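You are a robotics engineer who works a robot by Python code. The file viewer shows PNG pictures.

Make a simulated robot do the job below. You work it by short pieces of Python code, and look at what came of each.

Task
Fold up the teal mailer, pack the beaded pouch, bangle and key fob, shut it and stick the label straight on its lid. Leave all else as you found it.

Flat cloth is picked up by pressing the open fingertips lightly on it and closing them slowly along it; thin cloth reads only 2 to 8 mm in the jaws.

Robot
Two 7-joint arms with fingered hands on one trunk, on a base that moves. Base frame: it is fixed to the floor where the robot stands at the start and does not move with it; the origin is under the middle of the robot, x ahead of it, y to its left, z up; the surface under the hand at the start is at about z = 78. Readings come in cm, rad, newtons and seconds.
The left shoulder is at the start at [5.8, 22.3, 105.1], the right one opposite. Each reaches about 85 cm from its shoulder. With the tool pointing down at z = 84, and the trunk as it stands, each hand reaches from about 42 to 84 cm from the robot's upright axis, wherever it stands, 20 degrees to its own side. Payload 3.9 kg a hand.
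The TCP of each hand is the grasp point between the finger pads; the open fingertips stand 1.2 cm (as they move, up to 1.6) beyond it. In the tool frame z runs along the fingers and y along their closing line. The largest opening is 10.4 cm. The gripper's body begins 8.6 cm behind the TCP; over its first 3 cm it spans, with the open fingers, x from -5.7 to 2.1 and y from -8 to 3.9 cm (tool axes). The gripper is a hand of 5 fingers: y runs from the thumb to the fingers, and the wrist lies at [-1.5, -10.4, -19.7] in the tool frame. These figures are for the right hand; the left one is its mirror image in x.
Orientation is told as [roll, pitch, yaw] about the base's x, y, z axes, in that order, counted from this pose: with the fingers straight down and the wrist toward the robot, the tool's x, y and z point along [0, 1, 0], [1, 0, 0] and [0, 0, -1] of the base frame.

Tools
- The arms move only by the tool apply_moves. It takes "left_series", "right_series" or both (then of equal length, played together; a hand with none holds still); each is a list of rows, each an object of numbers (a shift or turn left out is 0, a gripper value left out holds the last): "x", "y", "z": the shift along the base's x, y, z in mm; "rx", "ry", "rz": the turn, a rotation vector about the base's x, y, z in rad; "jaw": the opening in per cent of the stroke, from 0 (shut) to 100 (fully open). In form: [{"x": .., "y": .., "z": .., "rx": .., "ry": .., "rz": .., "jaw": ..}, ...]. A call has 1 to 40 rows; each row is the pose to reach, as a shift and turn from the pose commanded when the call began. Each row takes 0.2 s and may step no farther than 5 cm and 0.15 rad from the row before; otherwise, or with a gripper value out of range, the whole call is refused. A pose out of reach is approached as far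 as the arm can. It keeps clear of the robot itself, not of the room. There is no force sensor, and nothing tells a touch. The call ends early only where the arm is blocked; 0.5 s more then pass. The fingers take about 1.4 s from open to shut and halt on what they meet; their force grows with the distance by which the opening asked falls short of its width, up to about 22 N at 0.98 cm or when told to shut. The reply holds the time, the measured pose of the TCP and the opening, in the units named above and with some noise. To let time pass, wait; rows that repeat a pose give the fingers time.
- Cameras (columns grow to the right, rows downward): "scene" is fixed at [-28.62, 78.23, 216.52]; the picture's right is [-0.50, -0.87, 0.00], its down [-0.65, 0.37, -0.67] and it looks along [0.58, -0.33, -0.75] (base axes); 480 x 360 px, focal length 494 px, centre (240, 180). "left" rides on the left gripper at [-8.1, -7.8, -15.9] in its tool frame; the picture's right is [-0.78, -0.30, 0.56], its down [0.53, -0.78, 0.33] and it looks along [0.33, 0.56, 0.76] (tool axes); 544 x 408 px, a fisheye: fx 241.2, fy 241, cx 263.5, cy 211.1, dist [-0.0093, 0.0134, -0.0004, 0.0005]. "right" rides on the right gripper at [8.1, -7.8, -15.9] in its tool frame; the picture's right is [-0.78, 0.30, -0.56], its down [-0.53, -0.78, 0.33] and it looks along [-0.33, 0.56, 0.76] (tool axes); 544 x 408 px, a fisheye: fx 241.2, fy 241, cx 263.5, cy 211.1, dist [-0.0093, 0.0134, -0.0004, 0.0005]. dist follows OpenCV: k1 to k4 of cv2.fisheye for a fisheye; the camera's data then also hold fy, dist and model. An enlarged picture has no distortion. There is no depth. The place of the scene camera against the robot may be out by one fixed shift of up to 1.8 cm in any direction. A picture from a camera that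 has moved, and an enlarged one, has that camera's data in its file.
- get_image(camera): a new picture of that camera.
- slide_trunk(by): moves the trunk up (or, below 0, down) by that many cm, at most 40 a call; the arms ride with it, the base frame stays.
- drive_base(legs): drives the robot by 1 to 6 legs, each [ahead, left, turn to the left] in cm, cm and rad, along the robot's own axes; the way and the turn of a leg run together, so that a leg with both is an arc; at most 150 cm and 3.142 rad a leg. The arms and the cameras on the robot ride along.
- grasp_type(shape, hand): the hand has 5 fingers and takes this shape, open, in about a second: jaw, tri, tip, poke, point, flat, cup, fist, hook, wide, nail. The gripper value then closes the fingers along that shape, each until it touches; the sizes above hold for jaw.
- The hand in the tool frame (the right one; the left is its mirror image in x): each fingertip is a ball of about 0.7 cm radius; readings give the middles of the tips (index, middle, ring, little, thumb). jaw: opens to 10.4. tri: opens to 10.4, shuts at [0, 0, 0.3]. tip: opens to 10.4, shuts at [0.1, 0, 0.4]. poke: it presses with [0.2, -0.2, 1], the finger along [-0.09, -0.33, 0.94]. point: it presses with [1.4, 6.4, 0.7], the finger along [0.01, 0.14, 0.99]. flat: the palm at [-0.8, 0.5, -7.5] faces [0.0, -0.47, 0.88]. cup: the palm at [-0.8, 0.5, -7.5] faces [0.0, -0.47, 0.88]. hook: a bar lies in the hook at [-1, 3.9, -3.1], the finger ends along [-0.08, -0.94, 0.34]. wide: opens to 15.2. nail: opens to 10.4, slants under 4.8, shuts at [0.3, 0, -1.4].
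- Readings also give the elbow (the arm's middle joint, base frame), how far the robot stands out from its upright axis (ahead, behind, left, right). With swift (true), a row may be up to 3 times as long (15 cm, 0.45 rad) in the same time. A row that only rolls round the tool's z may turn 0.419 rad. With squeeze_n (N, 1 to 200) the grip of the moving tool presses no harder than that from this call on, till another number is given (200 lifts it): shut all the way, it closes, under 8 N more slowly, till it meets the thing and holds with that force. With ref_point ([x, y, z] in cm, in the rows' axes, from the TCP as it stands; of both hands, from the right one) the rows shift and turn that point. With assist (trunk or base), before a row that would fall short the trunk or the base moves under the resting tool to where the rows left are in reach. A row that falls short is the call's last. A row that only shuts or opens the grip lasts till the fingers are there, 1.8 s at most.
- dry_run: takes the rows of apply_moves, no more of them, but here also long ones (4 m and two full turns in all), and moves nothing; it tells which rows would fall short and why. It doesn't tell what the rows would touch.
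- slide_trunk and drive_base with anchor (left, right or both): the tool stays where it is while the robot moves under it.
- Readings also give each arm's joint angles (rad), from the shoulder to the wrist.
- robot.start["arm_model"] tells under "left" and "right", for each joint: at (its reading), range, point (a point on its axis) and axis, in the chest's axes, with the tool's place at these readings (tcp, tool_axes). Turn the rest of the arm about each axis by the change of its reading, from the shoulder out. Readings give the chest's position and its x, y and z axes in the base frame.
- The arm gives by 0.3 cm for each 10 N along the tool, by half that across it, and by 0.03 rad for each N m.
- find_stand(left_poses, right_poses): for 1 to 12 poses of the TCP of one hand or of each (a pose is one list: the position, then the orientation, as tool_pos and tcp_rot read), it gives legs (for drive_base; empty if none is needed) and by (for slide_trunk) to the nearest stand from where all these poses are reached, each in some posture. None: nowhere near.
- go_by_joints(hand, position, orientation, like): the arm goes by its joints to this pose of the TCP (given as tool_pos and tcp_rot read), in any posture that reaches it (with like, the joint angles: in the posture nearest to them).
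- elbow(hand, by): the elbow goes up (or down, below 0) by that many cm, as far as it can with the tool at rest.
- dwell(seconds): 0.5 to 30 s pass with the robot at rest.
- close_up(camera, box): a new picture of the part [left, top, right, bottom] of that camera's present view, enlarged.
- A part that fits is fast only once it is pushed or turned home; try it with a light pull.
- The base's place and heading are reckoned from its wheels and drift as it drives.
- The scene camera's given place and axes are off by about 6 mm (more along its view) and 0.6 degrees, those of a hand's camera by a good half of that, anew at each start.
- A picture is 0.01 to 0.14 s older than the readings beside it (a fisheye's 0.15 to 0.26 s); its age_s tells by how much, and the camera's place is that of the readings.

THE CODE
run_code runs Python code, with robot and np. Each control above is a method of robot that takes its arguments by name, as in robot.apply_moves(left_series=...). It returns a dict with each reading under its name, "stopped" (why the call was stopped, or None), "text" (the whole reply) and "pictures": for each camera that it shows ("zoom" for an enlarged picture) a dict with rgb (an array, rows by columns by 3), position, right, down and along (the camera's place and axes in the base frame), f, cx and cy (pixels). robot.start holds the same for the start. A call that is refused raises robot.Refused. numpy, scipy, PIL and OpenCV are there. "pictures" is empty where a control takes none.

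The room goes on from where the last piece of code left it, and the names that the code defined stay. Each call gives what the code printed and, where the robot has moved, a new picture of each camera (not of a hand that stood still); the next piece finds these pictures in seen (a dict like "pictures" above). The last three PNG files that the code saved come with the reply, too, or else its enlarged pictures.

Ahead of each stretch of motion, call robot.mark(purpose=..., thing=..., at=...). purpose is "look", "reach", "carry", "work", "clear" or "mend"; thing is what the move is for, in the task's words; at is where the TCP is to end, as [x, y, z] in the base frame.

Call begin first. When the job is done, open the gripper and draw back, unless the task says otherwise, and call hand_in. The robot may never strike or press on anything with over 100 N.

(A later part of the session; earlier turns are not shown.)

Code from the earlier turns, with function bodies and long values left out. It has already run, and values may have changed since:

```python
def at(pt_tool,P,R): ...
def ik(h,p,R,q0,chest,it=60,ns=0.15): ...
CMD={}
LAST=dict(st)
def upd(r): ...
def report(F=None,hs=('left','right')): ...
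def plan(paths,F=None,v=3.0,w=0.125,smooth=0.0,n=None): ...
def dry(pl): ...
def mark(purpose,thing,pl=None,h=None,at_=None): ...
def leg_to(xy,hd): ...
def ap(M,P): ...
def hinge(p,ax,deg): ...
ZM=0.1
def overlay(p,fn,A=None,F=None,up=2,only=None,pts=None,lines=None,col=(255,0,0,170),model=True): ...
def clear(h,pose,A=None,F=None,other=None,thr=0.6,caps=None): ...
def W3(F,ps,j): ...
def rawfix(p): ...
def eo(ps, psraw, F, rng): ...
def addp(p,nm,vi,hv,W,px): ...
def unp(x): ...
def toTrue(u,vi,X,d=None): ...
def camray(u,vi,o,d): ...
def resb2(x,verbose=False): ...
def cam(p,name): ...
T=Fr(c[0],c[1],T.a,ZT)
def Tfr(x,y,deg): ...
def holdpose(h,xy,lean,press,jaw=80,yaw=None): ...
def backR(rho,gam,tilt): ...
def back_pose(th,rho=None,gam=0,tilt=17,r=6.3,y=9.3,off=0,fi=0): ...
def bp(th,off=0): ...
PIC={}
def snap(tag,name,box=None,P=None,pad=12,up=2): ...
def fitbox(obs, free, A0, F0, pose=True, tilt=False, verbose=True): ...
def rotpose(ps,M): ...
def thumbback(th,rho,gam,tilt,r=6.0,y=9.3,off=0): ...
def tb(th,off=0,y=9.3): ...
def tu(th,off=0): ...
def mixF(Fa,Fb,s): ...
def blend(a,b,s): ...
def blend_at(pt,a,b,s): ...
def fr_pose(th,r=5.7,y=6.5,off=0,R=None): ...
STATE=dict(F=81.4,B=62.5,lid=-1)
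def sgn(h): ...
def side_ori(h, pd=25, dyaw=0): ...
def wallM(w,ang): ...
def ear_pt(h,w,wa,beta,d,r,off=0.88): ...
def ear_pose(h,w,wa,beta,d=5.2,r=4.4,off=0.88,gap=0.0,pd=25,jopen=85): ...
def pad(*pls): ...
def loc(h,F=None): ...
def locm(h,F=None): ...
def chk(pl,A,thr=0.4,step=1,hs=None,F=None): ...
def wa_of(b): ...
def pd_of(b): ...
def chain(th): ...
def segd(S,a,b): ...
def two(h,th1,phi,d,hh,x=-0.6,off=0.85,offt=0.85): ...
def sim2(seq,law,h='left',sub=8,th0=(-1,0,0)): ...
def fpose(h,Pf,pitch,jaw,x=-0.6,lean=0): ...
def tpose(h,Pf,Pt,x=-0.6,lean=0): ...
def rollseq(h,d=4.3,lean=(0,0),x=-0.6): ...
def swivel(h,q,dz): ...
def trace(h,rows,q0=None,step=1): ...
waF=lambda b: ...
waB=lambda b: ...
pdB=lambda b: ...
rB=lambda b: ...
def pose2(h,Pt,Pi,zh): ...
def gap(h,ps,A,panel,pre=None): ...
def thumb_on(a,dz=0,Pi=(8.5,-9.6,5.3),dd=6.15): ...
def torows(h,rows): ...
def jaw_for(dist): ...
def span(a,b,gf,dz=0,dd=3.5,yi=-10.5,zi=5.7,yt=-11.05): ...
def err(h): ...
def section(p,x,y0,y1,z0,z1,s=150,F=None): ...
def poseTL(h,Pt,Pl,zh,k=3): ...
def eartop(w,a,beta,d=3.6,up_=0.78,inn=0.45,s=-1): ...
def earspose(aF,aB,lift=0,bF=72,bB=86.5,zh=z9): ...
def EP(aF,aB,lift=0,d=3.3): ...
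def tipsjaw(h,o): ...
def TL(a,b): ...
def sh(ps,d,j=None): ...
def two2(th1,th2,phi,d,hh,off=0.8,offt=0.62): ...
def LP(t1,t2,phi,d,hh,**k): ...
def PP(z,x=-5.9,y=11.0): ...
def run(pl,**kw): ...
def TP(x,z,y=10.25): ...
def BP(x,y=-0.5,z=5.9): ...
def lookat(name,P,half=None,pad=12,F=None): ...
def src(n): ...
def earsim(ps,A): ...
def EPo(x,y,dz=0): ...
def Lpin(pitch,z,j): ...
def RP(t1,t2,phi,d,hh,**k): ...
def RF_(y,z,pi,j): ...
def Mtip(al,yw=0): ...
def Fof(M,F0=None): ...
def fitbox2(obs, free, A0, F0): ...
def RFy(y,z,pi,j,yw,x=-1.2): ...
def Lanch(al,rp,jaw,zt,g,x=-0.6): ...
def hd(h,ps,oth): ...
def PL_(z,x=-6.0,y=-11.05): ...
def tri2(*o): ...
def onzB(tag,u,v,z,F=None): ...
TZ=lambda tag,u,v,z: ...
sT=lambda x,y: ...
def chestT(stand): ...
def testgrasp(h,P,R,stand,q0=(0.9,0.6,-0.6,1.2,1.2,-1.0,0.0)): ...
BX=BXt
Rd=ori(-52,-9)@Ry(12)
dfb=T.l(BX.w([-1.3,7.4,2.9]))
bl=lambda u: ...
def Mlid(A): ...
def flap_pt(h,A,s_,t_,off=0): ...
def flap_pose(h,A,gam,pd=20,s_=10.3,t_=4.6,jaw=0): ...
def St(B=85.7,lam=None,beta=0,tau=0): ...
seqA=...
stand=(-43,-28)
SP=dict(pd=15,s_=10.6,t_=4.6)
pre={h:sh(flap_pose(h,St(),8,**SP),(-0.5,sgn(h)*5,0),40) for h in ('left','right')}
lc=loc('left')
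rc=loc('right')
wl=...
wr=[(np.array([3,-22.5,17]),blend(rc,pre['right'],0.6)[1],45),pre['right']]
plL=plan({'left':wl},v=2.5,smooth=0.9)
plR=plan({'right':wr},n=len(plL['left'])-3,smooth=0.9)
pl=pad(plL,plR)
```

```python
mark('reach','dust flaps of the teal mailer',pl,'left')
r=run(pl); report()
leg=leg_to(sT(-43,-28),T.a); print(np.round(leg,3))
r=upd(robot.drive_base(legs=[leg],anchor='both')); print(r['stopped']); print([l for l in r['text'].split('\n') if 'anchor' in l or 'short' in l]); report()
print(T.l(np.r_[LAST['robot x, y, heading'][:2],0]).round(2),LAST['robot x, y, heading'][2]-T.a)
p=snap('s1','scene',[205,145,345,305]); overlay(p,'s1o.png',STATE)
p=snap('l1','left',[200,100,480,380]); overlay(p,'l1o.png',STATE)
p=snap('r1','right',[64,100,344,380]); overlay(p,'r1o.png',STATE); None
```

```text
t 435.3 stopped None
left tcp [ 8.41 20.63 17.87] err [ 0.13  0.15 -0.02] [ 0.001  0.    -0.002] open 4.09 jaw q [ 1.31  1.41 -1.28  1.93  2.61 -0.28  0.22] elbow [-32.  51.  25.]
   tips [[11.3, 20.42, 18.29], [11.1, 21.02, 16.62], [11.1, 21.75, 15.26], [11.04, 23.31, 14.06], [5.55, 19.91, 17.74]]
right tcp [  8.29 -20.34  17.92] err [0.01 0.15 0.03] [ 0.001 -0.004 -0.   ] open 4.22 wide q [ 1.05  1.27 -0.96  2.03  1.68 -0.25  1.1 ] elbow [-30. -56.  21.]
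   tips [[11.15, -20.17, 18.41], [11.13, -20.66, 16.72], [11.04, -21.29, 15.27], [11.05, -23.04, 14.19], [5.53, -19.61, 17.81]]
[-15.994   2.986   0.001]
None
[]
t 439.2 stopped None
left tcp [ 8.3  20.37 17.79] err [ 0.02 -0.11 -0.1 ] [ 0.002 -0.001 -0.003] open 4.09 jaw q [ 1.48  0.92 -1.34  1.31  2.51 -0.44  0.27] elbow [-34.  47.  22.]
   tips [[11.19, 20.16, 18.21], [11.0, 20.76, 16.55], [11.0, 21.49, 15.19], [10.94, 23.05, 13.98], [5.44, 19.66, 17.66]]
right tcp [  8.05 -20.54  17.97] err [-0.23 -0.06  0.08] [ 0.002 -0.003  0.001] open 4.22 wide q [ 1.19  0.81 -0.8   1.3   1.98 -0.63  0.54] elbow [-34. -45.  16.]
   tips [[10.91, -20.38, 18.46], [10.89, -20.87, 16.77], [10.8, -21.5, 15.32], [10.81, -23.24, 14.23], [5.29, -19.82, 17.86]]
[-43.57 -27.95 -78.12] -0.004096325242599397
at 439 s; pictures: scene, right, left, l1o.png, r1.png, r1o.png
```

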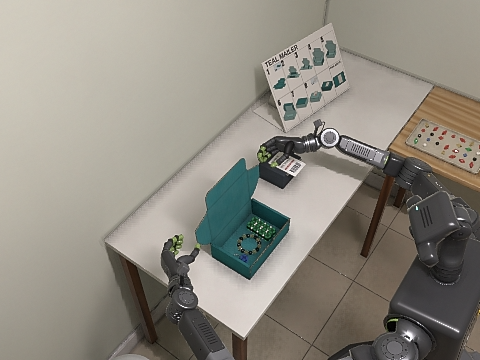

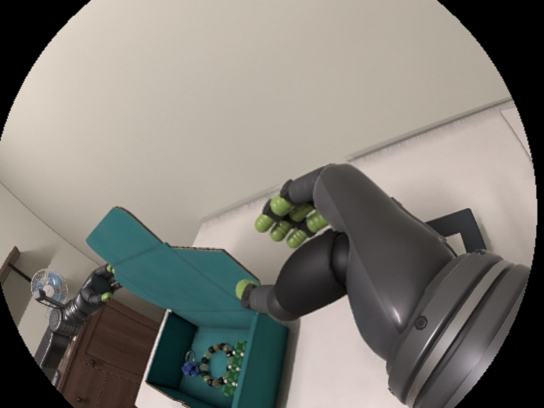

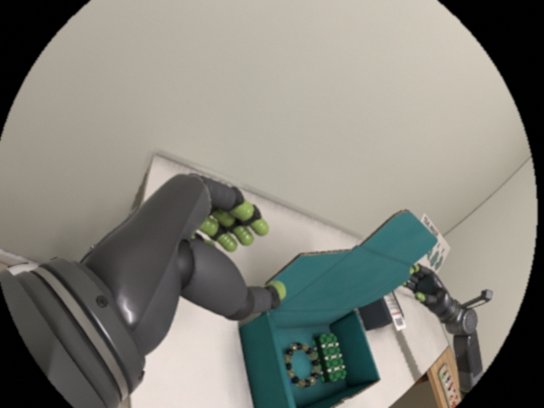

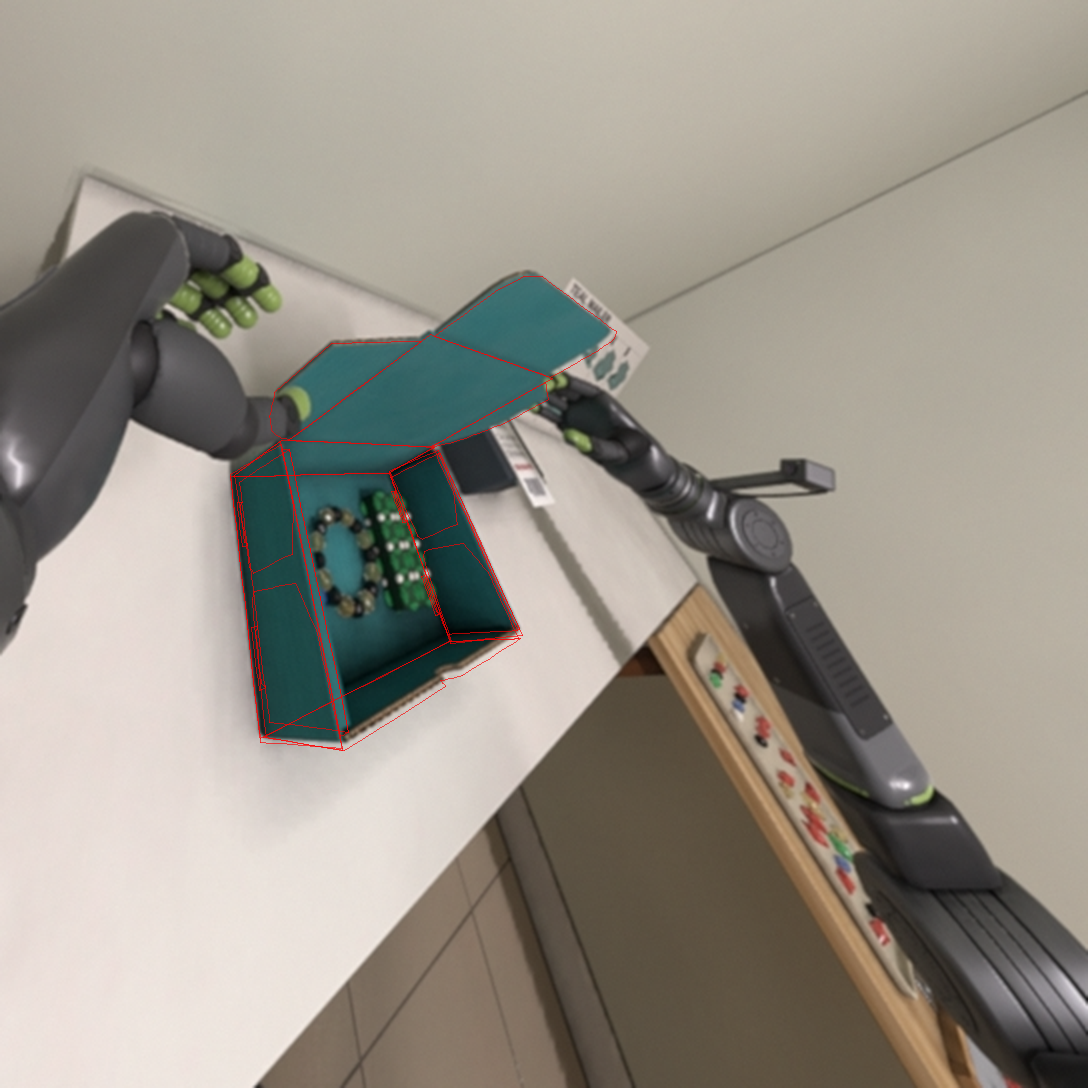

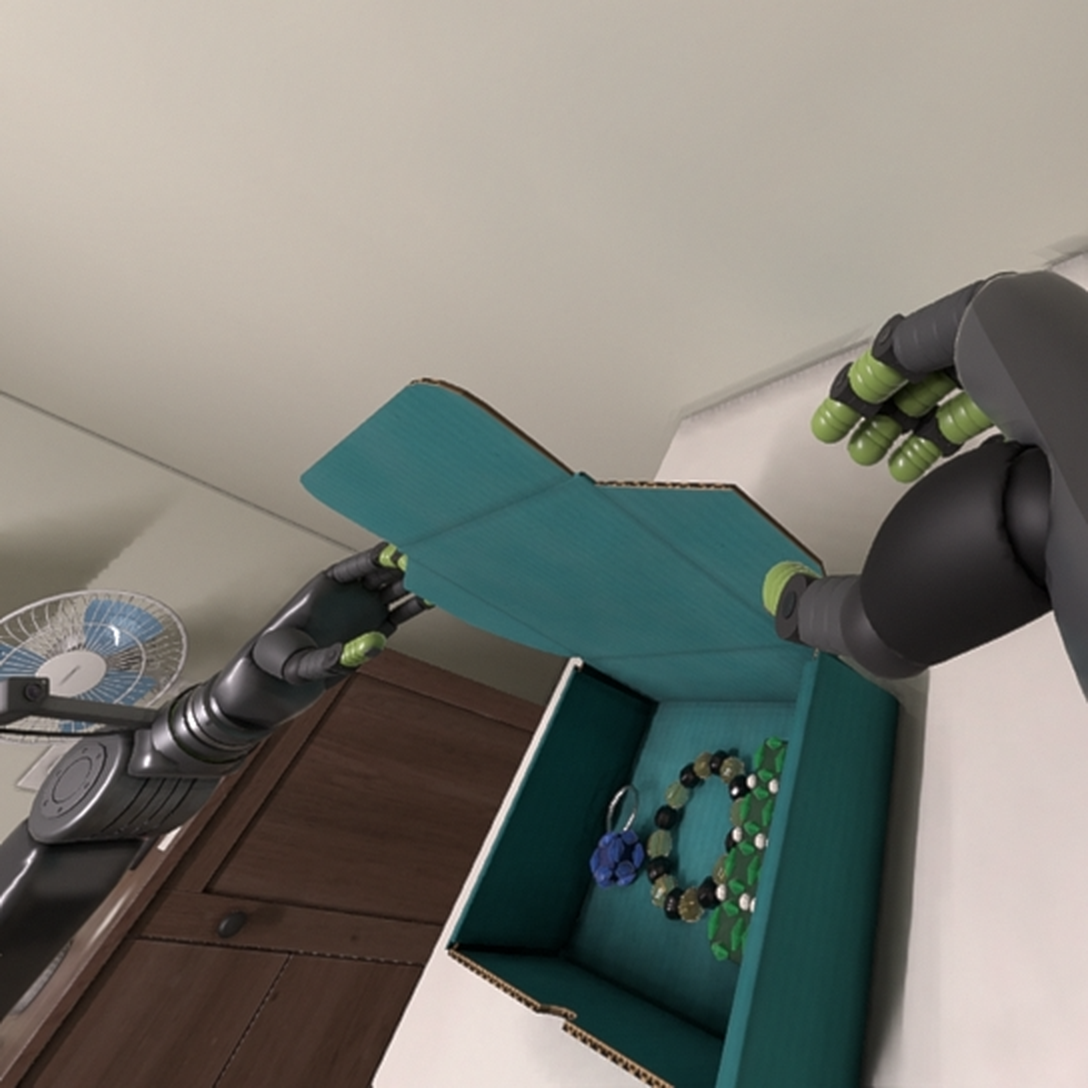

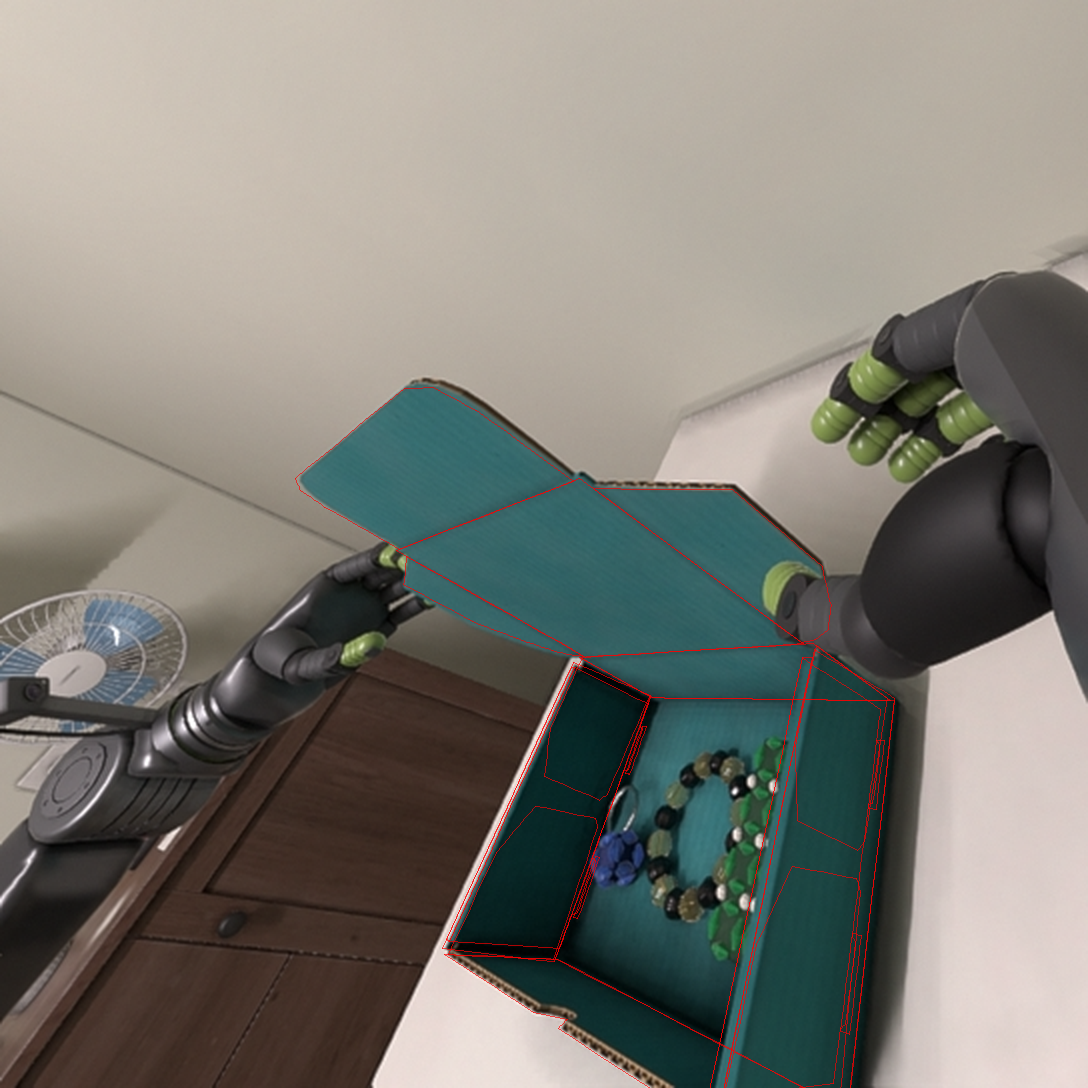

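```python
obs=[('l1','oL',0,262,737),('l1','oL',3,343,742),('l1','oL',1,232,475),('l1','dL',5,332,342),('l1','lid',2,432,333),('l1','oR',3,519,631),
('r1','dR',5,735,487),('r1','dR',4,822,563),('r1','lid',3,582,476),('r1','oL',3,447,946),('r1','oR',1,897,702),('r1','oR',2,818,651)]
A,F=fitbox(obs,['B','lid','F'],STATE,BX); print(BX.l(F.o).round(2))
BX=F; STATE.update(B=A['B'],lid=A['lid'])
B0=A['B']; L0=A['lid']
def St(B=None,lam=None,beta=0,tau=0):
    A=dict(STATE); B=B0 if B is None else B; A.update(B=B,lid=L0 if lam is None else lam+90-B,dL=beta,dR=beta,tuck=tau); return A
def rowsF(seq,j=0): return {h:[W3(BX,flap_pose(h,A,g,**SP),j) for A,g in seq] for h in ('left','right')}
plP=plan({h:[flap_pose(h,St(),8,**SP,jaw=22)] for h in ('left','right')},v=1.5)
bs=93*(0.5-0.5*np.cos(np.pi*np.arange(1,15)/14))*0.5+93*np.arange(1,15)/14*0.5
seqA=[(St(beta=b),np.interp(b,[0,30,93],[8,30,60])) for b in bs]
ls=np.linspace(B0+L0-90,44,13)[1:]
seqB=[(St(np.interp(l,[-4,20],[B0,90.5]),l,93),np.interp(l,[20,44],[60,56])) for l in ls]
plA=rowsF(seqA); plB=rowsF(seqB)
allp={h:plP[h]+plA[h]+plB[h] for h in plA}; print(len(allp['left'])); dry(allp)
trace('left',allp['left'],step=3); trace('right',allp['right'],step=3); None
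```

```text
l1 oL 0 0.08;  l1 oL 3 0.06;  l1 oL 1 0.12;  l1 dL 5 0.04;  l1 lid 2 0.1;  l1 oR 3 0.29;  r1 dR 5 0.05;  r1 dR 4 0.16;  r1 lid 3 0.04;  r1 oL 3 0.12;  r1 oR 1 0.22;  r1 oR 2 0.12;
pose in T [ 17.08 -28.14  -0.07] -0.2 tilt [-0. -0.] {'B': np.float64(84.9), 'lid': np.float64(1.1), 'F': np.float64(87.5)}
[ 0.08 -0.14 -0.  ]
31
dry 31 every row is in reach
left fingertips at the last pose, as now bent (base frame): [[45.9, 39.7, 90.2], [45.4, 39.8, 88.6], [44.7, 40.0, 87.1], [43.2, 40.4, 86.0], [44.7, 34.1, 89.7]]
right fingertips at the last pose, as now bent (base frame): [[56.1, 16.9, 90.4], [55.9, 16.5, 88.8], [55.6, 15.8, 87.3], [54.9, 14.3, 86.2], [51.1, 19.6, 89.9]]
0 0.0 [ 1.44  0.91 -1.27  1.31  2.43 -0.45  0.33] el [-34.  47.  22.] wr [-5. 38. 22.] 52.0
3 0.0 [ 1.4   0.83 -1.2   1.33  2.19 -0.41  0.52] el [-32.  45.  20.] wr [-4. 34. 22.] 52.0
6 0.0 [ 1.54  0.9  -1.45  1.49  1.83 -0.18  1.03] el [-33.  47.  23.] wr [-7. 32. 22.] 49.0
9 0.0 [ 1.14  0.84 -0.93  1.77  0.5  -0.58  2.13] el [-35.  46.  15.] wr [-12.  27.  22.] 43.0
12 0.0 [ 0.97  0.67 -0.74  1.93  0.17 -0.95  2.24] el [-35.  42.  10.] wr [-16.  21.  22.] 39.0
15 0.0 [ 0.9   0.45 -0.67  1.97 -0.11 -1.23  2.24] el [-34.  36.   6.] wr [-18.  15.  22.] 38.0
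18 0.0 [ 0.86  0.28 -0.63  1.95 -0.31 -1.35  2.19] el [-33.  30.   4.] wr [-18.  11.  22.] 39.0
21 0.0 [ 0.75  0.23 -0.58  2.04 -0.37 -1.36  2.12] el [-36.  29.   1.] wr [-21.  11.  21.] 36.0
24 0.0 [ 0.64  0.19 -0.54  2.11 -0.44 -1.34  2.07] el [-38.  28.  -1.] wr [-23.  11.  19.] 35.0
27 0.0 [ 0.54  0.18 -0.51  2.15 -0.44 -1.26  2.03] el [-41.  27.  -2.] wr [-24.  12.  18.] 34.0
30 0.0 [ 0.44  0.18 -0.48  2.17 -0.44 -1.17  2.  ] el [-44.  27.  -3.] wr [-25.  13.  15.] 33.0
0 0.0 [ 1.19  0.79 -0.8   1.3   1.95 -0.63  0.57] el [-34. -45.  16.] wr [ -5. -37.  22.] 53.0
3 0.0 [ 1.19  0.74 -0.81  1.33  1.82 -0.59  0.69] el [-32. -43.  15.] wr [ -4. -34.  22.] 52.0
6 0.0 [ 1.21  0.81 -0.92  1.49  1.49 -0.43  1.1 ] el [-34. -45.  16.] wr [ -7. -32.  22.] 49.0
9 0.0 [ 1.02  0.76 -0.74  1.77  0.56 -0.64  1.94] el [-35. -44.  12.] wr [-12. -27.  22.] 43.0
12 0.0 [ 0.89  0.58 -0.6   1.93  0.18 -0.97  2.09] el [-35. -39.   7.] wr [-16. -21.  22.] 39.0
15 0.0 [ 0.84  0.37 -0.57  1.97 -0.13 -1.22  2.12] el [-34. -33.   4.] wr [-18. -15.  22.] 38.0
18 0.0 [ 0.81  0.21 -0.56  1.95 -0.34 -1.33  2.1 ] el [-34. -28.   2.] wr [-18. -11.  22.] 39.0
21 0.0 [ 0.71  0.18 -0.53  2.04 -0.4  -1.33  2.05] el [-36. -27.   0.] wr [-21. -11.  21.] 36.0
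24 0.0 [ 0.61  0.15 -0.51  2.11 -0.45 -1.32  2.02] el [-39. -26.  -1.] wr [-23. -11.  19.] 35.0
27 0.0 [ 0.52  0.15 -0.48  2.15 -0.45 -1.25  1.99] el [-42. -26.  -3.] wr [-24. -12.  18.] 33.0
30 0.0 [ 0.43  0.16 -0.46  2.17 -0.44 -1.16  1.97] el [-44. -27.  -4.] wr [-25. -13.  15.] 33.0
at 439 s; pictures: scene
```

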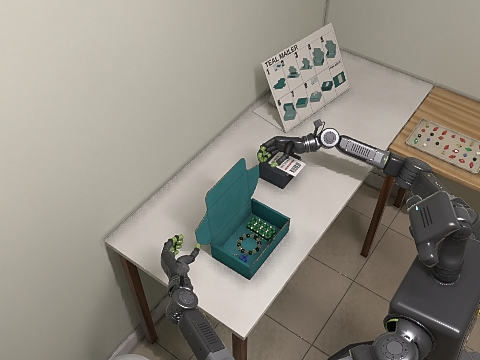

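```python
report(BX,['left','right'])
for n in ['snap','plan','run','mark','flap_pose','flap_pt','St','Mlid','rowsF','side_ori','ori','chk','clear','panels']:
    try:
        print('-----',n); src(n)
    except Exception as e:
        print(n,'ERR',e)
```

```text
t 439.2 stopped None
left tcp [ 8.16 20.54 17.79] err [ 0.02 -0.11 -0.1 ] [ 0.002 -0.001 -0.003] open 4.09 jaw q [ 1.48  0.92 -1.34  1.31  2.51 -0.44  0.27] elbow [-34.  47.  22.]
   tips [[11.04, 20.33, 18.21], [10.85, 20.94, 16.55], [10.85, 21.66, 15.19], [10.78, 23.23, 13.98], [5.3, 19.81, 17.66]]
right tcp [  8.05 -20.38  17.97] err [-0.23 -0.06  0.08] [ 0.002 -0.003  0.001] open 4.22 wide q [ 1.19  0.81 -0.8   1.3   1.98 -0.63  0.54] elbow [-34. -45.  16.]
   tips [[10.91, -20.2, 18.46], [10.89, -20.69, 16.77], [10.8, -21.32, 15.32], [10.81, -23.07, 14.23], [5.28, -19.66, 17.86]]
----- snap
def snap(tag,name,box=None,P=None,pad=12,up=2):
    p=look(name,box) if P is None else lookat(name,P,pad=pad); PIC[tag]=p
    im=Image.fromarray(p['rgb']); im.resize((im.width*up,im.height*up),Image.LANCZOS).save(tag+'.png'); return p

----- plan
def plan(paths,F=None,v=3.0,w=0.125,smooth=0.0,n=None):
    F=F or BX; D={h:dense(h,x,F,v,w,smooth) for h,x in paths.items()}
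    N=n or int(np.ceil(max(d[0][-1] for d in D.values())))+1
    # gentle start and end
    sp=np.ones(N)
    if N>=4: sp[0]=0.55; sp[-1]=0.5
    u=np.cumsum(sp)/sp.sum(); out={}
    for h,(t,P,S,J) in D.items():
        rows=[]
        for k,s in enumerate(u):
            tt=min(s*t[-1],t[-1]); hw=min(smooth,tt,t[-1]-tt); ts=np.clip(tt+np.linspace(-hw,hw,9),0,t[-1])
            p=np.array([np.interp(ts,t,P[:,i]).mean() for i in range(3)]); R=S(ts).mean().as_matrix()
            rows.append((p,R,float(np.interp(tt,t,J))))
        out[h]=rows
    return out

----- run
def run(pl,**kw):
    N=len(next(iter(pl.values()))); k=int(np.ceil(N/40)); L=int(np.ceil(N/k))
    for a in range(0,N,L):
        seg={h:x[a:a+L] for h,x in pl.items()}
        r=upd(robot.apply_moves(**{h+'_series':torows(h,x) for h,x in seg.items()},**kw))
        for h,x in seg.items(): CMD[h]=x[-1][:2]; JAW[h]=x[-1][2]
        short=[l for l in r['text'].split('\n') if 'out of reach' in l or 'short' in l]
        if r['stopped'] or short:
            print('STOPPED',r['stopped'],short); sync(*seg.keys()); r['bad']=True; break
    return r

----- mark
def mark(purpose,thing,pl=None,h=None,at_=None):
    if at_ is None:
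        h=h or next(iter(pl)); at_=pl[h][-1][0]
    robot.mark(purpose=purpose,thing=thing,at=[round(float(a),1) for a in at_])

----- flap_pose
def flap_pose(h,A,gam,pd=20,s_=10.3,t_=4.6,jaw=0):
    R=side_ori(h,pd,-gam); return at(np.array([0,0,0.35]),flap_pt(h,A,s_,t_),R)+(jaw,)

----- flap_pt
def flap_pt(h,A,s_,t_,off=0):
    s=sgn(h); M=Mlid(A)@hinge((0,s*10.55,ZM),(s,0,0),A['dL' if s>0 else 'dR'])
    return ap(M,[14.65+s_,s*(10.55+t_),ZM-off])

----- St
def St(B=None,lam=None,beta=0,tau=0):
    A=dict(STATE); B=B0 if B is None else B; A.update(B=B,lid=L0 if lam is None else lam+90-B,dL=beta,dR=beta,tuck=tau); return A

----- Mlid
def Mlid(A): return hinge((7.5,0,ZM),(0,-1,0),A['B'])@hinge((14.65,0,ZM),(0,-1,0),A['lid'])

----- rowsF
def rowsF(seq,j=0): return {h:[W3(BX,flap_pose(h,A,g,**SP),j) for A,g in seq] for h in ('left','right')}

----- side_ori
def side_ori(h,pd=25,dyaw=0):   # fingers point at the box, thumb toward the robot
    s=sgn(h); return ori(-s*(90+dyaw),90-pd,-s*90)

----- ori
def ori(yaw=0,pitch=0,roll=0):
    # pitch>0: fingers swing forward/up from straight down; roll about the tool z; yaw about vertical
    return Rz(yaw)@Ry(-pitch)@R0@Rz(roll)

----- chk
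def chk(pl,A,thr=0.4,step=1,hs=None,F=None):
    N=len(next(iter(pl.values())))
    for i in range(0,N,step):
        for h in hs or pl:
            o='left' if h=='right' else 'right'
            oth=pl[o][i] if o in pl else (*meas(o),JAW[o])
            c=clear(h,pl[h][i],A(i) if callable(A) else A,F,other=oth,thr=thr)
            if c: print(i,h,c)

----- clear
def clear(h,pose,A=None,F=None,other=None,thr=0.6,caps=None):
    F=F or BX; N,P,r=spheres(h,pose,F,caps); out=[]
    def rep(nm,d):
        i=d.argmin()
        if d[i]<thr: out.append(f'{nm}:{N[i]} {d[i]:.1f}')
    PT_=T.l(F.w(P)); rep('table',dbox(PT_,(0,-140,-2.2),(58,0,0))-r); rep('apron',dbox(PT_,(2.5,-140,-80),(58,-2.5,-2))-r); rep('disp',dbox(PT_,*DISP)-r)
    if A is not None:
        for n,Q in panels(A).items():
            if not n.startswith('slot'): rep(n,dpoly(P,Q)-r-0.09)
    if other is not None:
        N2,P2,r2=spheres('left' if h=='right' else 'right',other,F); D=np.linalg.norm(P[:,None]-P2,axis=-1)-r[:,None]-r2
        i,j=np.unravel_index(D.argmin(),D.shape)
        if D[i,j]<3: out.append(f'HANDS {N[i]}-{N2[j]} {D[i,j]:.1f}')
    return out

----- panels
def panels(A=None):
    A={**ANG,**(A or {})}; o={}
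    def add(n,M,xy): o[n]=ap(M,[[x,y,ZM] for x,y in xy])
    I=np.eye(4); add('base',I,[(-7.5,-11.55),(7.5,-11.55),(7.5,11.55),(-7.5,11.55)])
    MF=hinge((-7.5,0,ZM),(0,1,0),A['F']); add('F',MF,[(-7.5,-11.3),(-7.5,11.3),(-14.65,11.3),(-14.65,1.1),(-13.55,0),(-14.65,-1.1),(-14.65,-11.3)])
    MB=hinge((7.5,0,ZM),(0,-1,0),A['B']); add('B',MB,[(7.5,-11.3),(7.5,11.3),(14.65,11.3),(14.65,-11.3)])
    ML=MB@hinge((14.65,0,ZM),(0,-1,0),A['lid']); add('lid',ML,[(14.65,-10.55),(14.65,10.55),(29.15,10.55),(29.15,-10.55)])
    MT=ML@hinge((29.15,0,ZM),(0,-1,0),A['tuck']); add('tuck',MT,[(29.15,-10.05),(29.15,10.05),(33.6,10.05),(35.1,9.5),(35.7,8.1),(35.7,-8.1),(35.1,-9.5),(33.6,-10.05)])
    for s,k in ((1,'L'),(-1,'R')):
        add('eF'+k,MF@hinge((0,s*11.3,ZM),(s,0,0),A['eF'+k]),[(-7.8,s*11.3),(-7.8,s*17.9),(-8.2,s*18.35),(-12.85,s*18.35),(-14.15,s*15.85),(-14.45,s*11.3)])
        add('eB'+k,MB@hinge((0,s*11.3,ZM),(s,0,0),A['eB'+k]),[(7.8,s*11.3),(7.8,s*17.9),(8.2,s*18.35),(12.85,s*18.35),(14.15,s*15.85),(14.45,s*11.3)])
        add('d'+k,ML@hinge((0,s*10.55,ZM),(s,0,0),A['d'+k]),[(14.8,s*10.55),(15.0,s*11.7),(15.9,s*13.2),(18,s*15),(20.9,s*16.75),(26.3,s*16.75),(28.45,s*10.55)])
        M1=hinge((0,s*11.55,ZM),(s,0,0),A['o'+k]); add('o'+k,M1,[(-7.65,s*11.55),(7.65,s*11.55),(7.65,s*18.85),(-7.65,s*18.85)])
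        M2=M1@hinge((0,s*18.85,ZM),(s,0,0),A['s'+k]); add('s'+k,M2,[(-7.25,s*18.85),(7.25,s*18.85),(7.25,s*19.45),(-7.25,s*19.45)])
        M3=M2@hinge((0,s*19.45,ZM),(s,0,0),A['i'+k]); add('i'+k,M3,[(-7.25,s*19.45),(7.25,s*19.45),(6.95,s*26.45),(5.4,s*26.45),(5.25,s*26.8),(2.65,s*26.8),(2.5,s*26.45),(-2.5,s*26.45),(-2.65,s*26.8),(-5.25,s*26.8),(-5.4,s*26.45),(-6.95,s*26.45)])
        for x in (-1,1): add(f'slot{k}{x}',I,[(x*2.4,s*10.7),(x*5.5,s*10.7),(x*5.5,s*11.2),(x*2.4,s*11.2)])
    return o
at 439 s; pictures: none, as the robot has not moved
```

```python
print(STATE, B0, L0)
p=snap('s0','scene',[205,145,345,305])
pl_=snap('l0','left'); pr_=snap('r0','right')
A=St()
overlay(PIC['s0'],'s0.png',A,BX)
overlay(PIC['l0'],'l0.png',A,BX)
overlay(PIC['r0'],'r0.png',A,BX)
for nm,pl in (('plP',plP),('plA',plA),('plB',plB)):
    print(nm,len(pl['left']))
    for i in range(0,len(pl['left']),2):
        print('  ',i,np.round(BX.l(pl['left'][i][0]),1),np.round(BX.l(pl['right'][i][0]),1),pl['left'][i][2])
```

```text
{'F': 87.5, 'B': np.float64(84.9180472395158), 'lid': np.float64(1.0894969015839386), 'eFL': 90, 'eBL': 90, 'oL': 90, 'sL': 82, 'iL': 98, 'eFR': 90, 'eBR': 90, 'dL': 0, 'dR': 0, 'oR': 90, 'sR': 85, 'iR': 95, 'tuck': 0} 84.9180472395158 1.0894969015839386
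plP 5
   0 [ 8.2 19.9 17.9] [  8.4 -19.7  17.9] 37.55555555555556
   2 [ 8.6 17.4 17.9] [  8.6 -17.3  17.9] 28.666666666666668
   4 [ 8.8 15.5 17.9] [  8.8 -15.5  17.9] 22.0
plA 14
   0 [ 8.5 15.5 17.9] [  8.5 -15.5  17.9] 0
   2 [ 7.6 15.3 18. ] [  7.6 -15.3  18. ] 0
   4 [ 6.4 14.8 18. ] [  6.4 -14.8  18. ] 0
   6 [ 5.3 14.  18.1] [  5.3 -14.   18.1] 0
   8 [ 4.5 12.9 18.2] [  4.5 -12.9  18.2] 0
   10 [ 4.1 11.7 18.2] [  4.1 -11.7  18.2] 0
   12 [ 4.  10.8 18.2] [  4.  -10.8  18.2] 0
plB 12
   0 [ 3.1 10.5 17.9] [  3.1 -10.5  17.9] 0
   2 [ 1.5 10.5 17.2] [  1.5 -10.5  17.2] 0
   4 [-0.1 10.5 16.3] [ -0.1 -10.5  16.3] 0
   6 [-1.4 10.5 15.2] [ -1.4 -10.5  15.2] 0
   8 [-2.4 10.5 13.9] [ -2.4 -10.5  13.9] 0
   10 [-3.2 10.5 12.5] [ -3.2 -10.5  12.5] 0
at 439 s; pictures: s0.png, l0.png, r0.png
```

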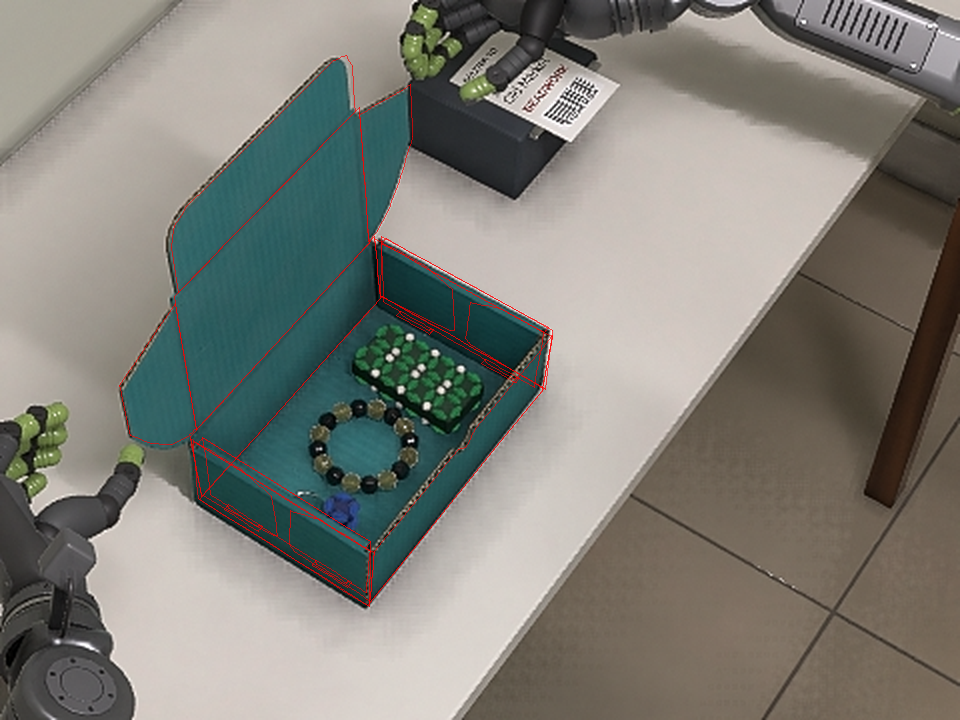

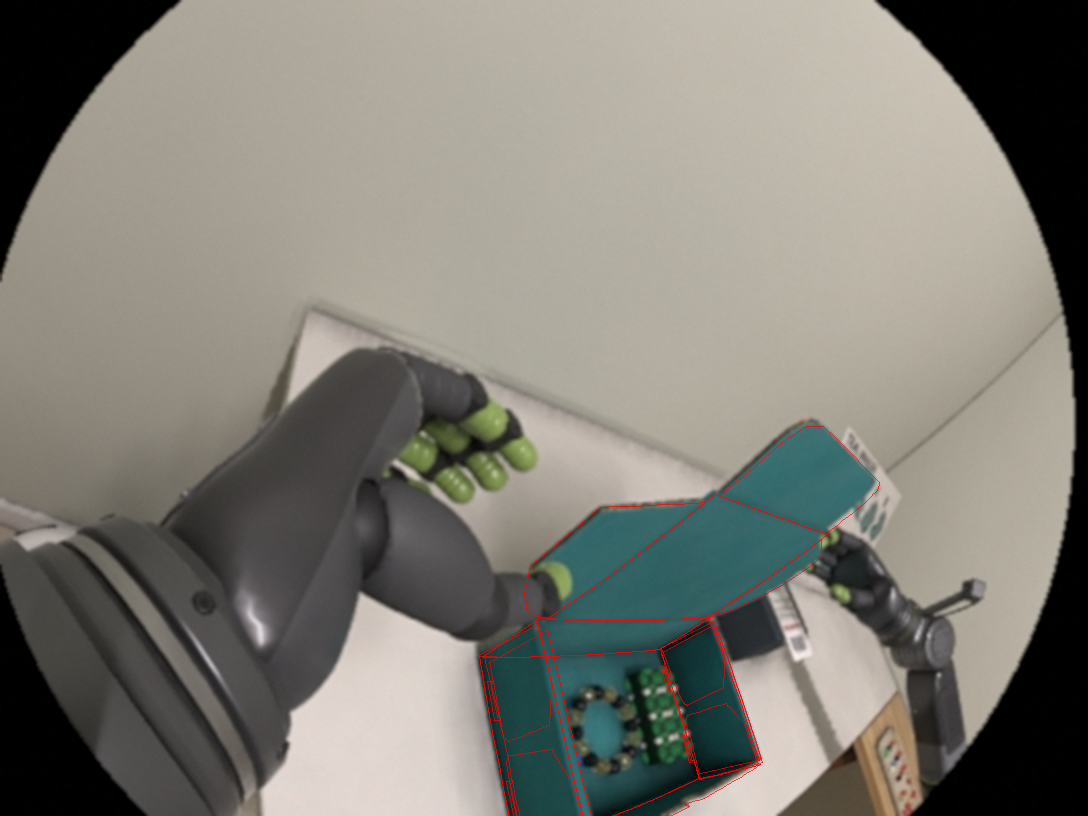

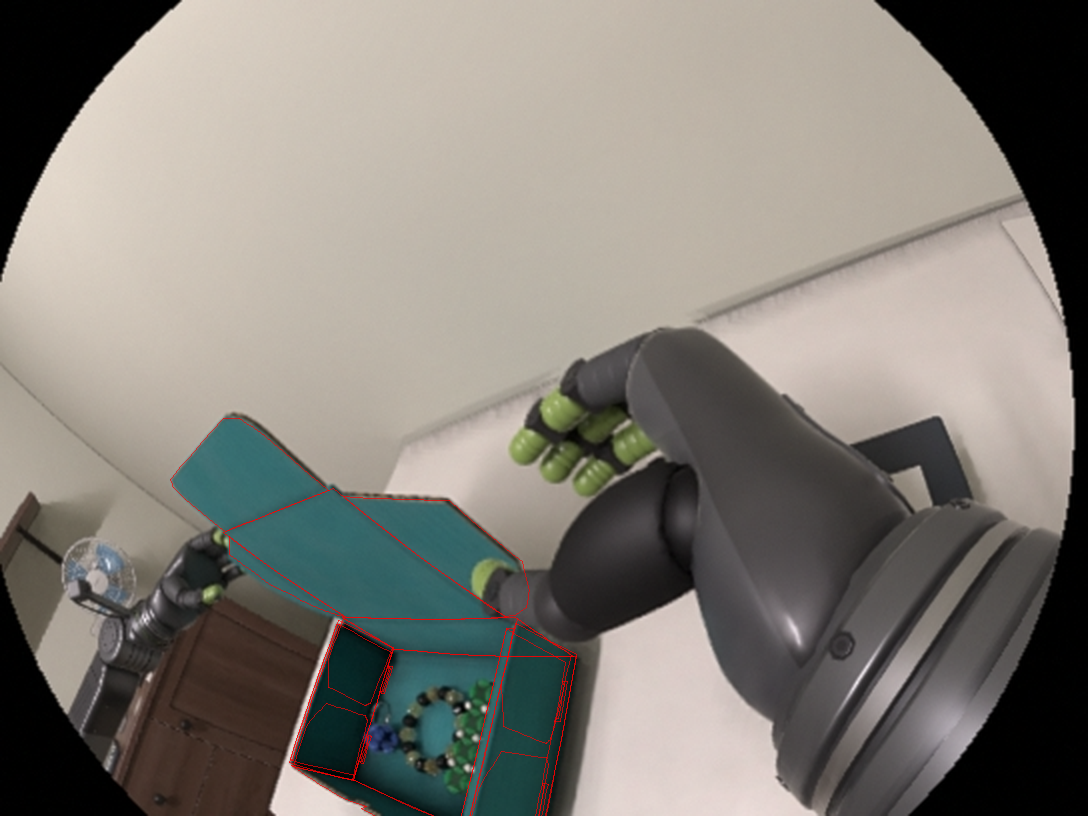

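```python
mark('reach','dust flaps of the teal mailer',plP,'right')
r=run(plP)
report(BX,['left','right'])
pl_=snap('l0','left'); pr_=snap('r0','right'); p=snap('s0','scene',[205,145,345,305])
A=St()
overlay(PIC['l0'],'l0.png',A,BX)
overlay(PIC['r0'],'r0.png',A,BX)
for h in ('left','right'): print(h,np.round(flap_pt(h,A,10.6,4.6),2))
```

```text
t 440.7 stopped None
left tcp [ 8.83 15.3  17.76] err [ 0.01 -0.19 -0.12] [ 0.002 -0.001  0.001] open 2.42 jaw q [ 1.49  0.84 -1.35  1.34  2.34 -0.35  0.44] elbow [-32.  45.  22.]
   tips [[10.55, 15.04, 18.32], [10.71, 15.42, 16.61], [10.6, 16.22, 15.12], [10.6, 17.75, 13.99], [7.48, 14.89, 17.85]]
right tcp [  8.69 -15.66  17.92] err [-0.13 -0.18  0.04] [ 0.002 -0.003  0.004] open 2.42 wide q [ 1.22  0.76 -0.88  1.34  1.87 -0.55  0.67] elbow [-33. -43.  16.]
   tips [[10.4, -15.4, 18.24], [10.6, -15.77, 16.73], [10.51, -16.58, 15.19], [10.48, -18.19, 14.2], [7.13, -15.25, 17.87]]
left [ 8.87 15.15 17.8 ]
right [  8.87 -15.15  17.8 ]
at 441 s; pictures: scene, right, left, s0.png, l0.png, r0.png
```

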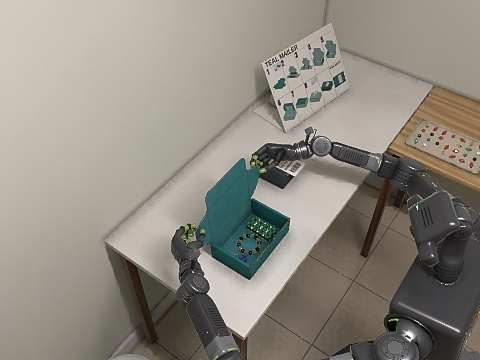

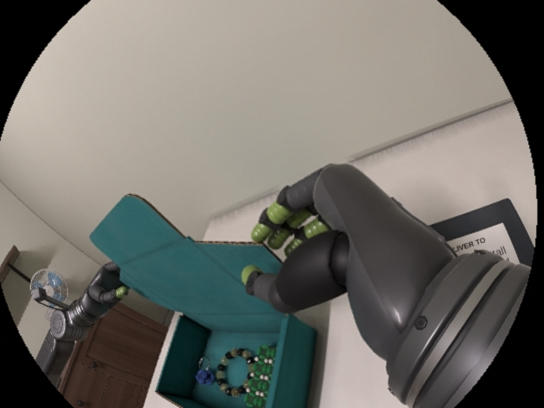

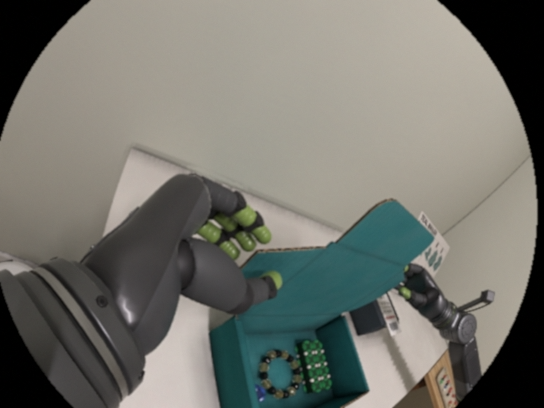

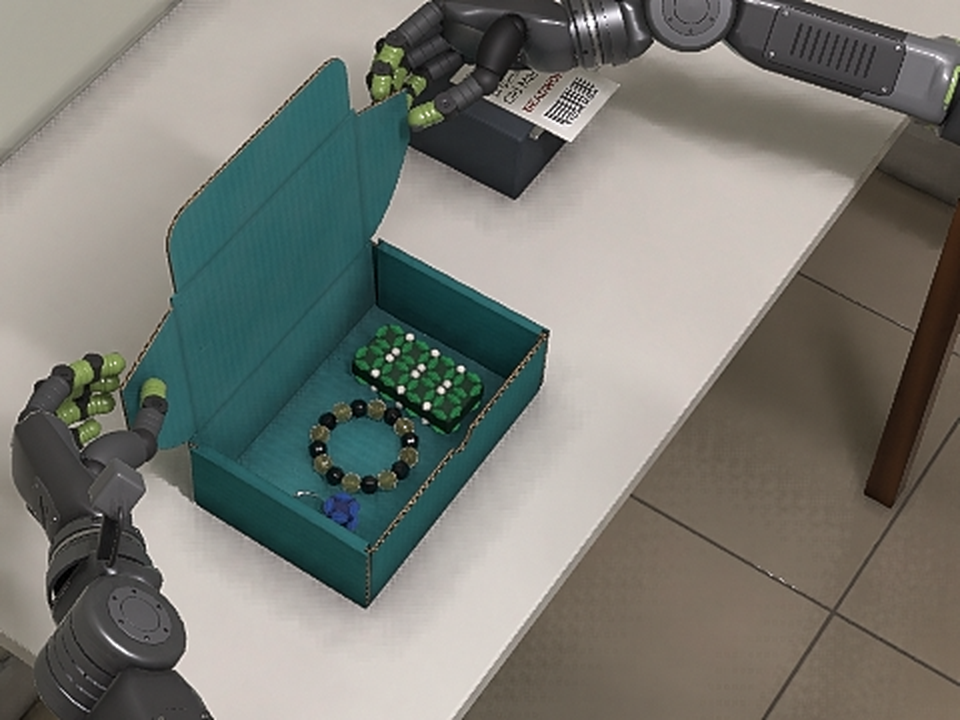

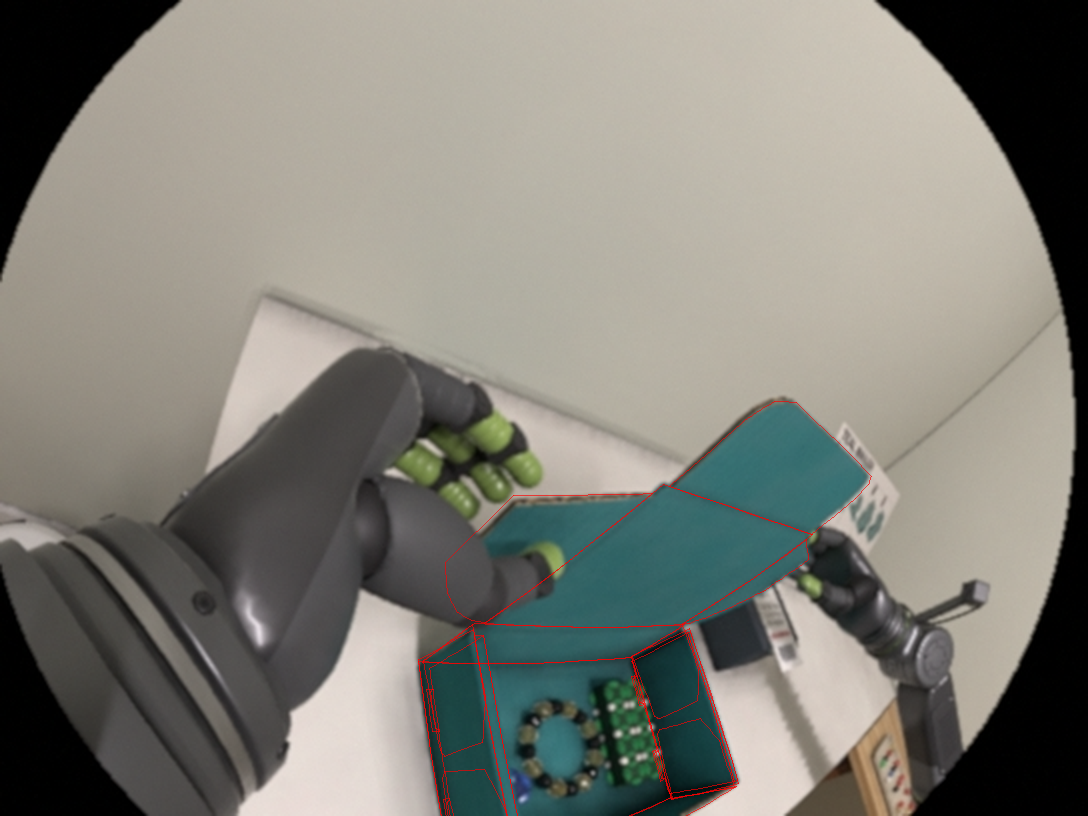

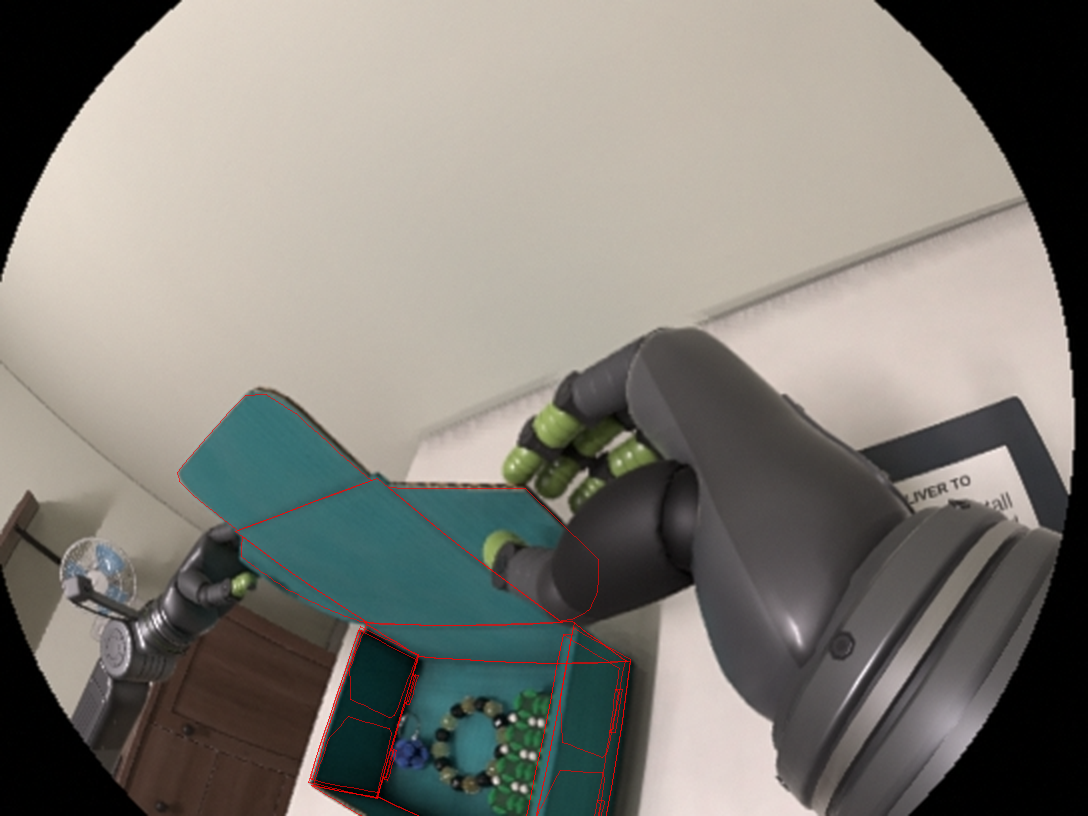

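```python
pl={h:[(CMD[h][0],CMD[h][1],0.0)] for h in ('left','right')}
mark('reach','dust flaps of the teal mailer',pl,'right')
r=run(pl,squeeze_n=12)
report(BX,['left','right'])
pl_=snap('l0','left'); pr_=snap('r0','right'); p=snap('s0','scene',[205,145,345,305])
A=St()
overlay(PIC['s0'],'s0.png',A,BX)
overlay(PIC['l0'],'l0.png',A,BX)
overlay(PIC['r0'],'r0.png',A,BX)
```

```text
t 442.7 stopped None
left tcp [ 8.87 15.28 17.74] err [ 0.04 -0.2  -0.14] [ 0.003 -0.001 -0.001] open 0.01 jaw q [ 1.49  0.84 -1.35  1.34  2.34 -0.35  0.44] elbow [-32.  45.  22.]
   tips [[9.44, 14.81, 18.21], [9.5, 15.35, 16.53], [9.17, 15.91, 15.06], [8.73, 17.57, 14.01], [8.1, 14.83, 17.69]]
right tcp [  8.71 -15.67  17.89] err [-0.11 -0.19  0.01] [ 0.001 -0.005  0.004] open 0.0 wide q [ 1.22  0.76 -0.88  1.34  1.87 -0.55  0.67] elbow [-33. -43.  16.]
   tips [[9.38, -15.07, 18.23], [9.27, -15.73, 16.73], [8.94, -16.3, 15.13], [8.62, -17.96, 14.03], [7.95, -15.34, 17.82]]
at 443 s; pictures: scene, right, left, s0.png, l0.png, r0.png
```

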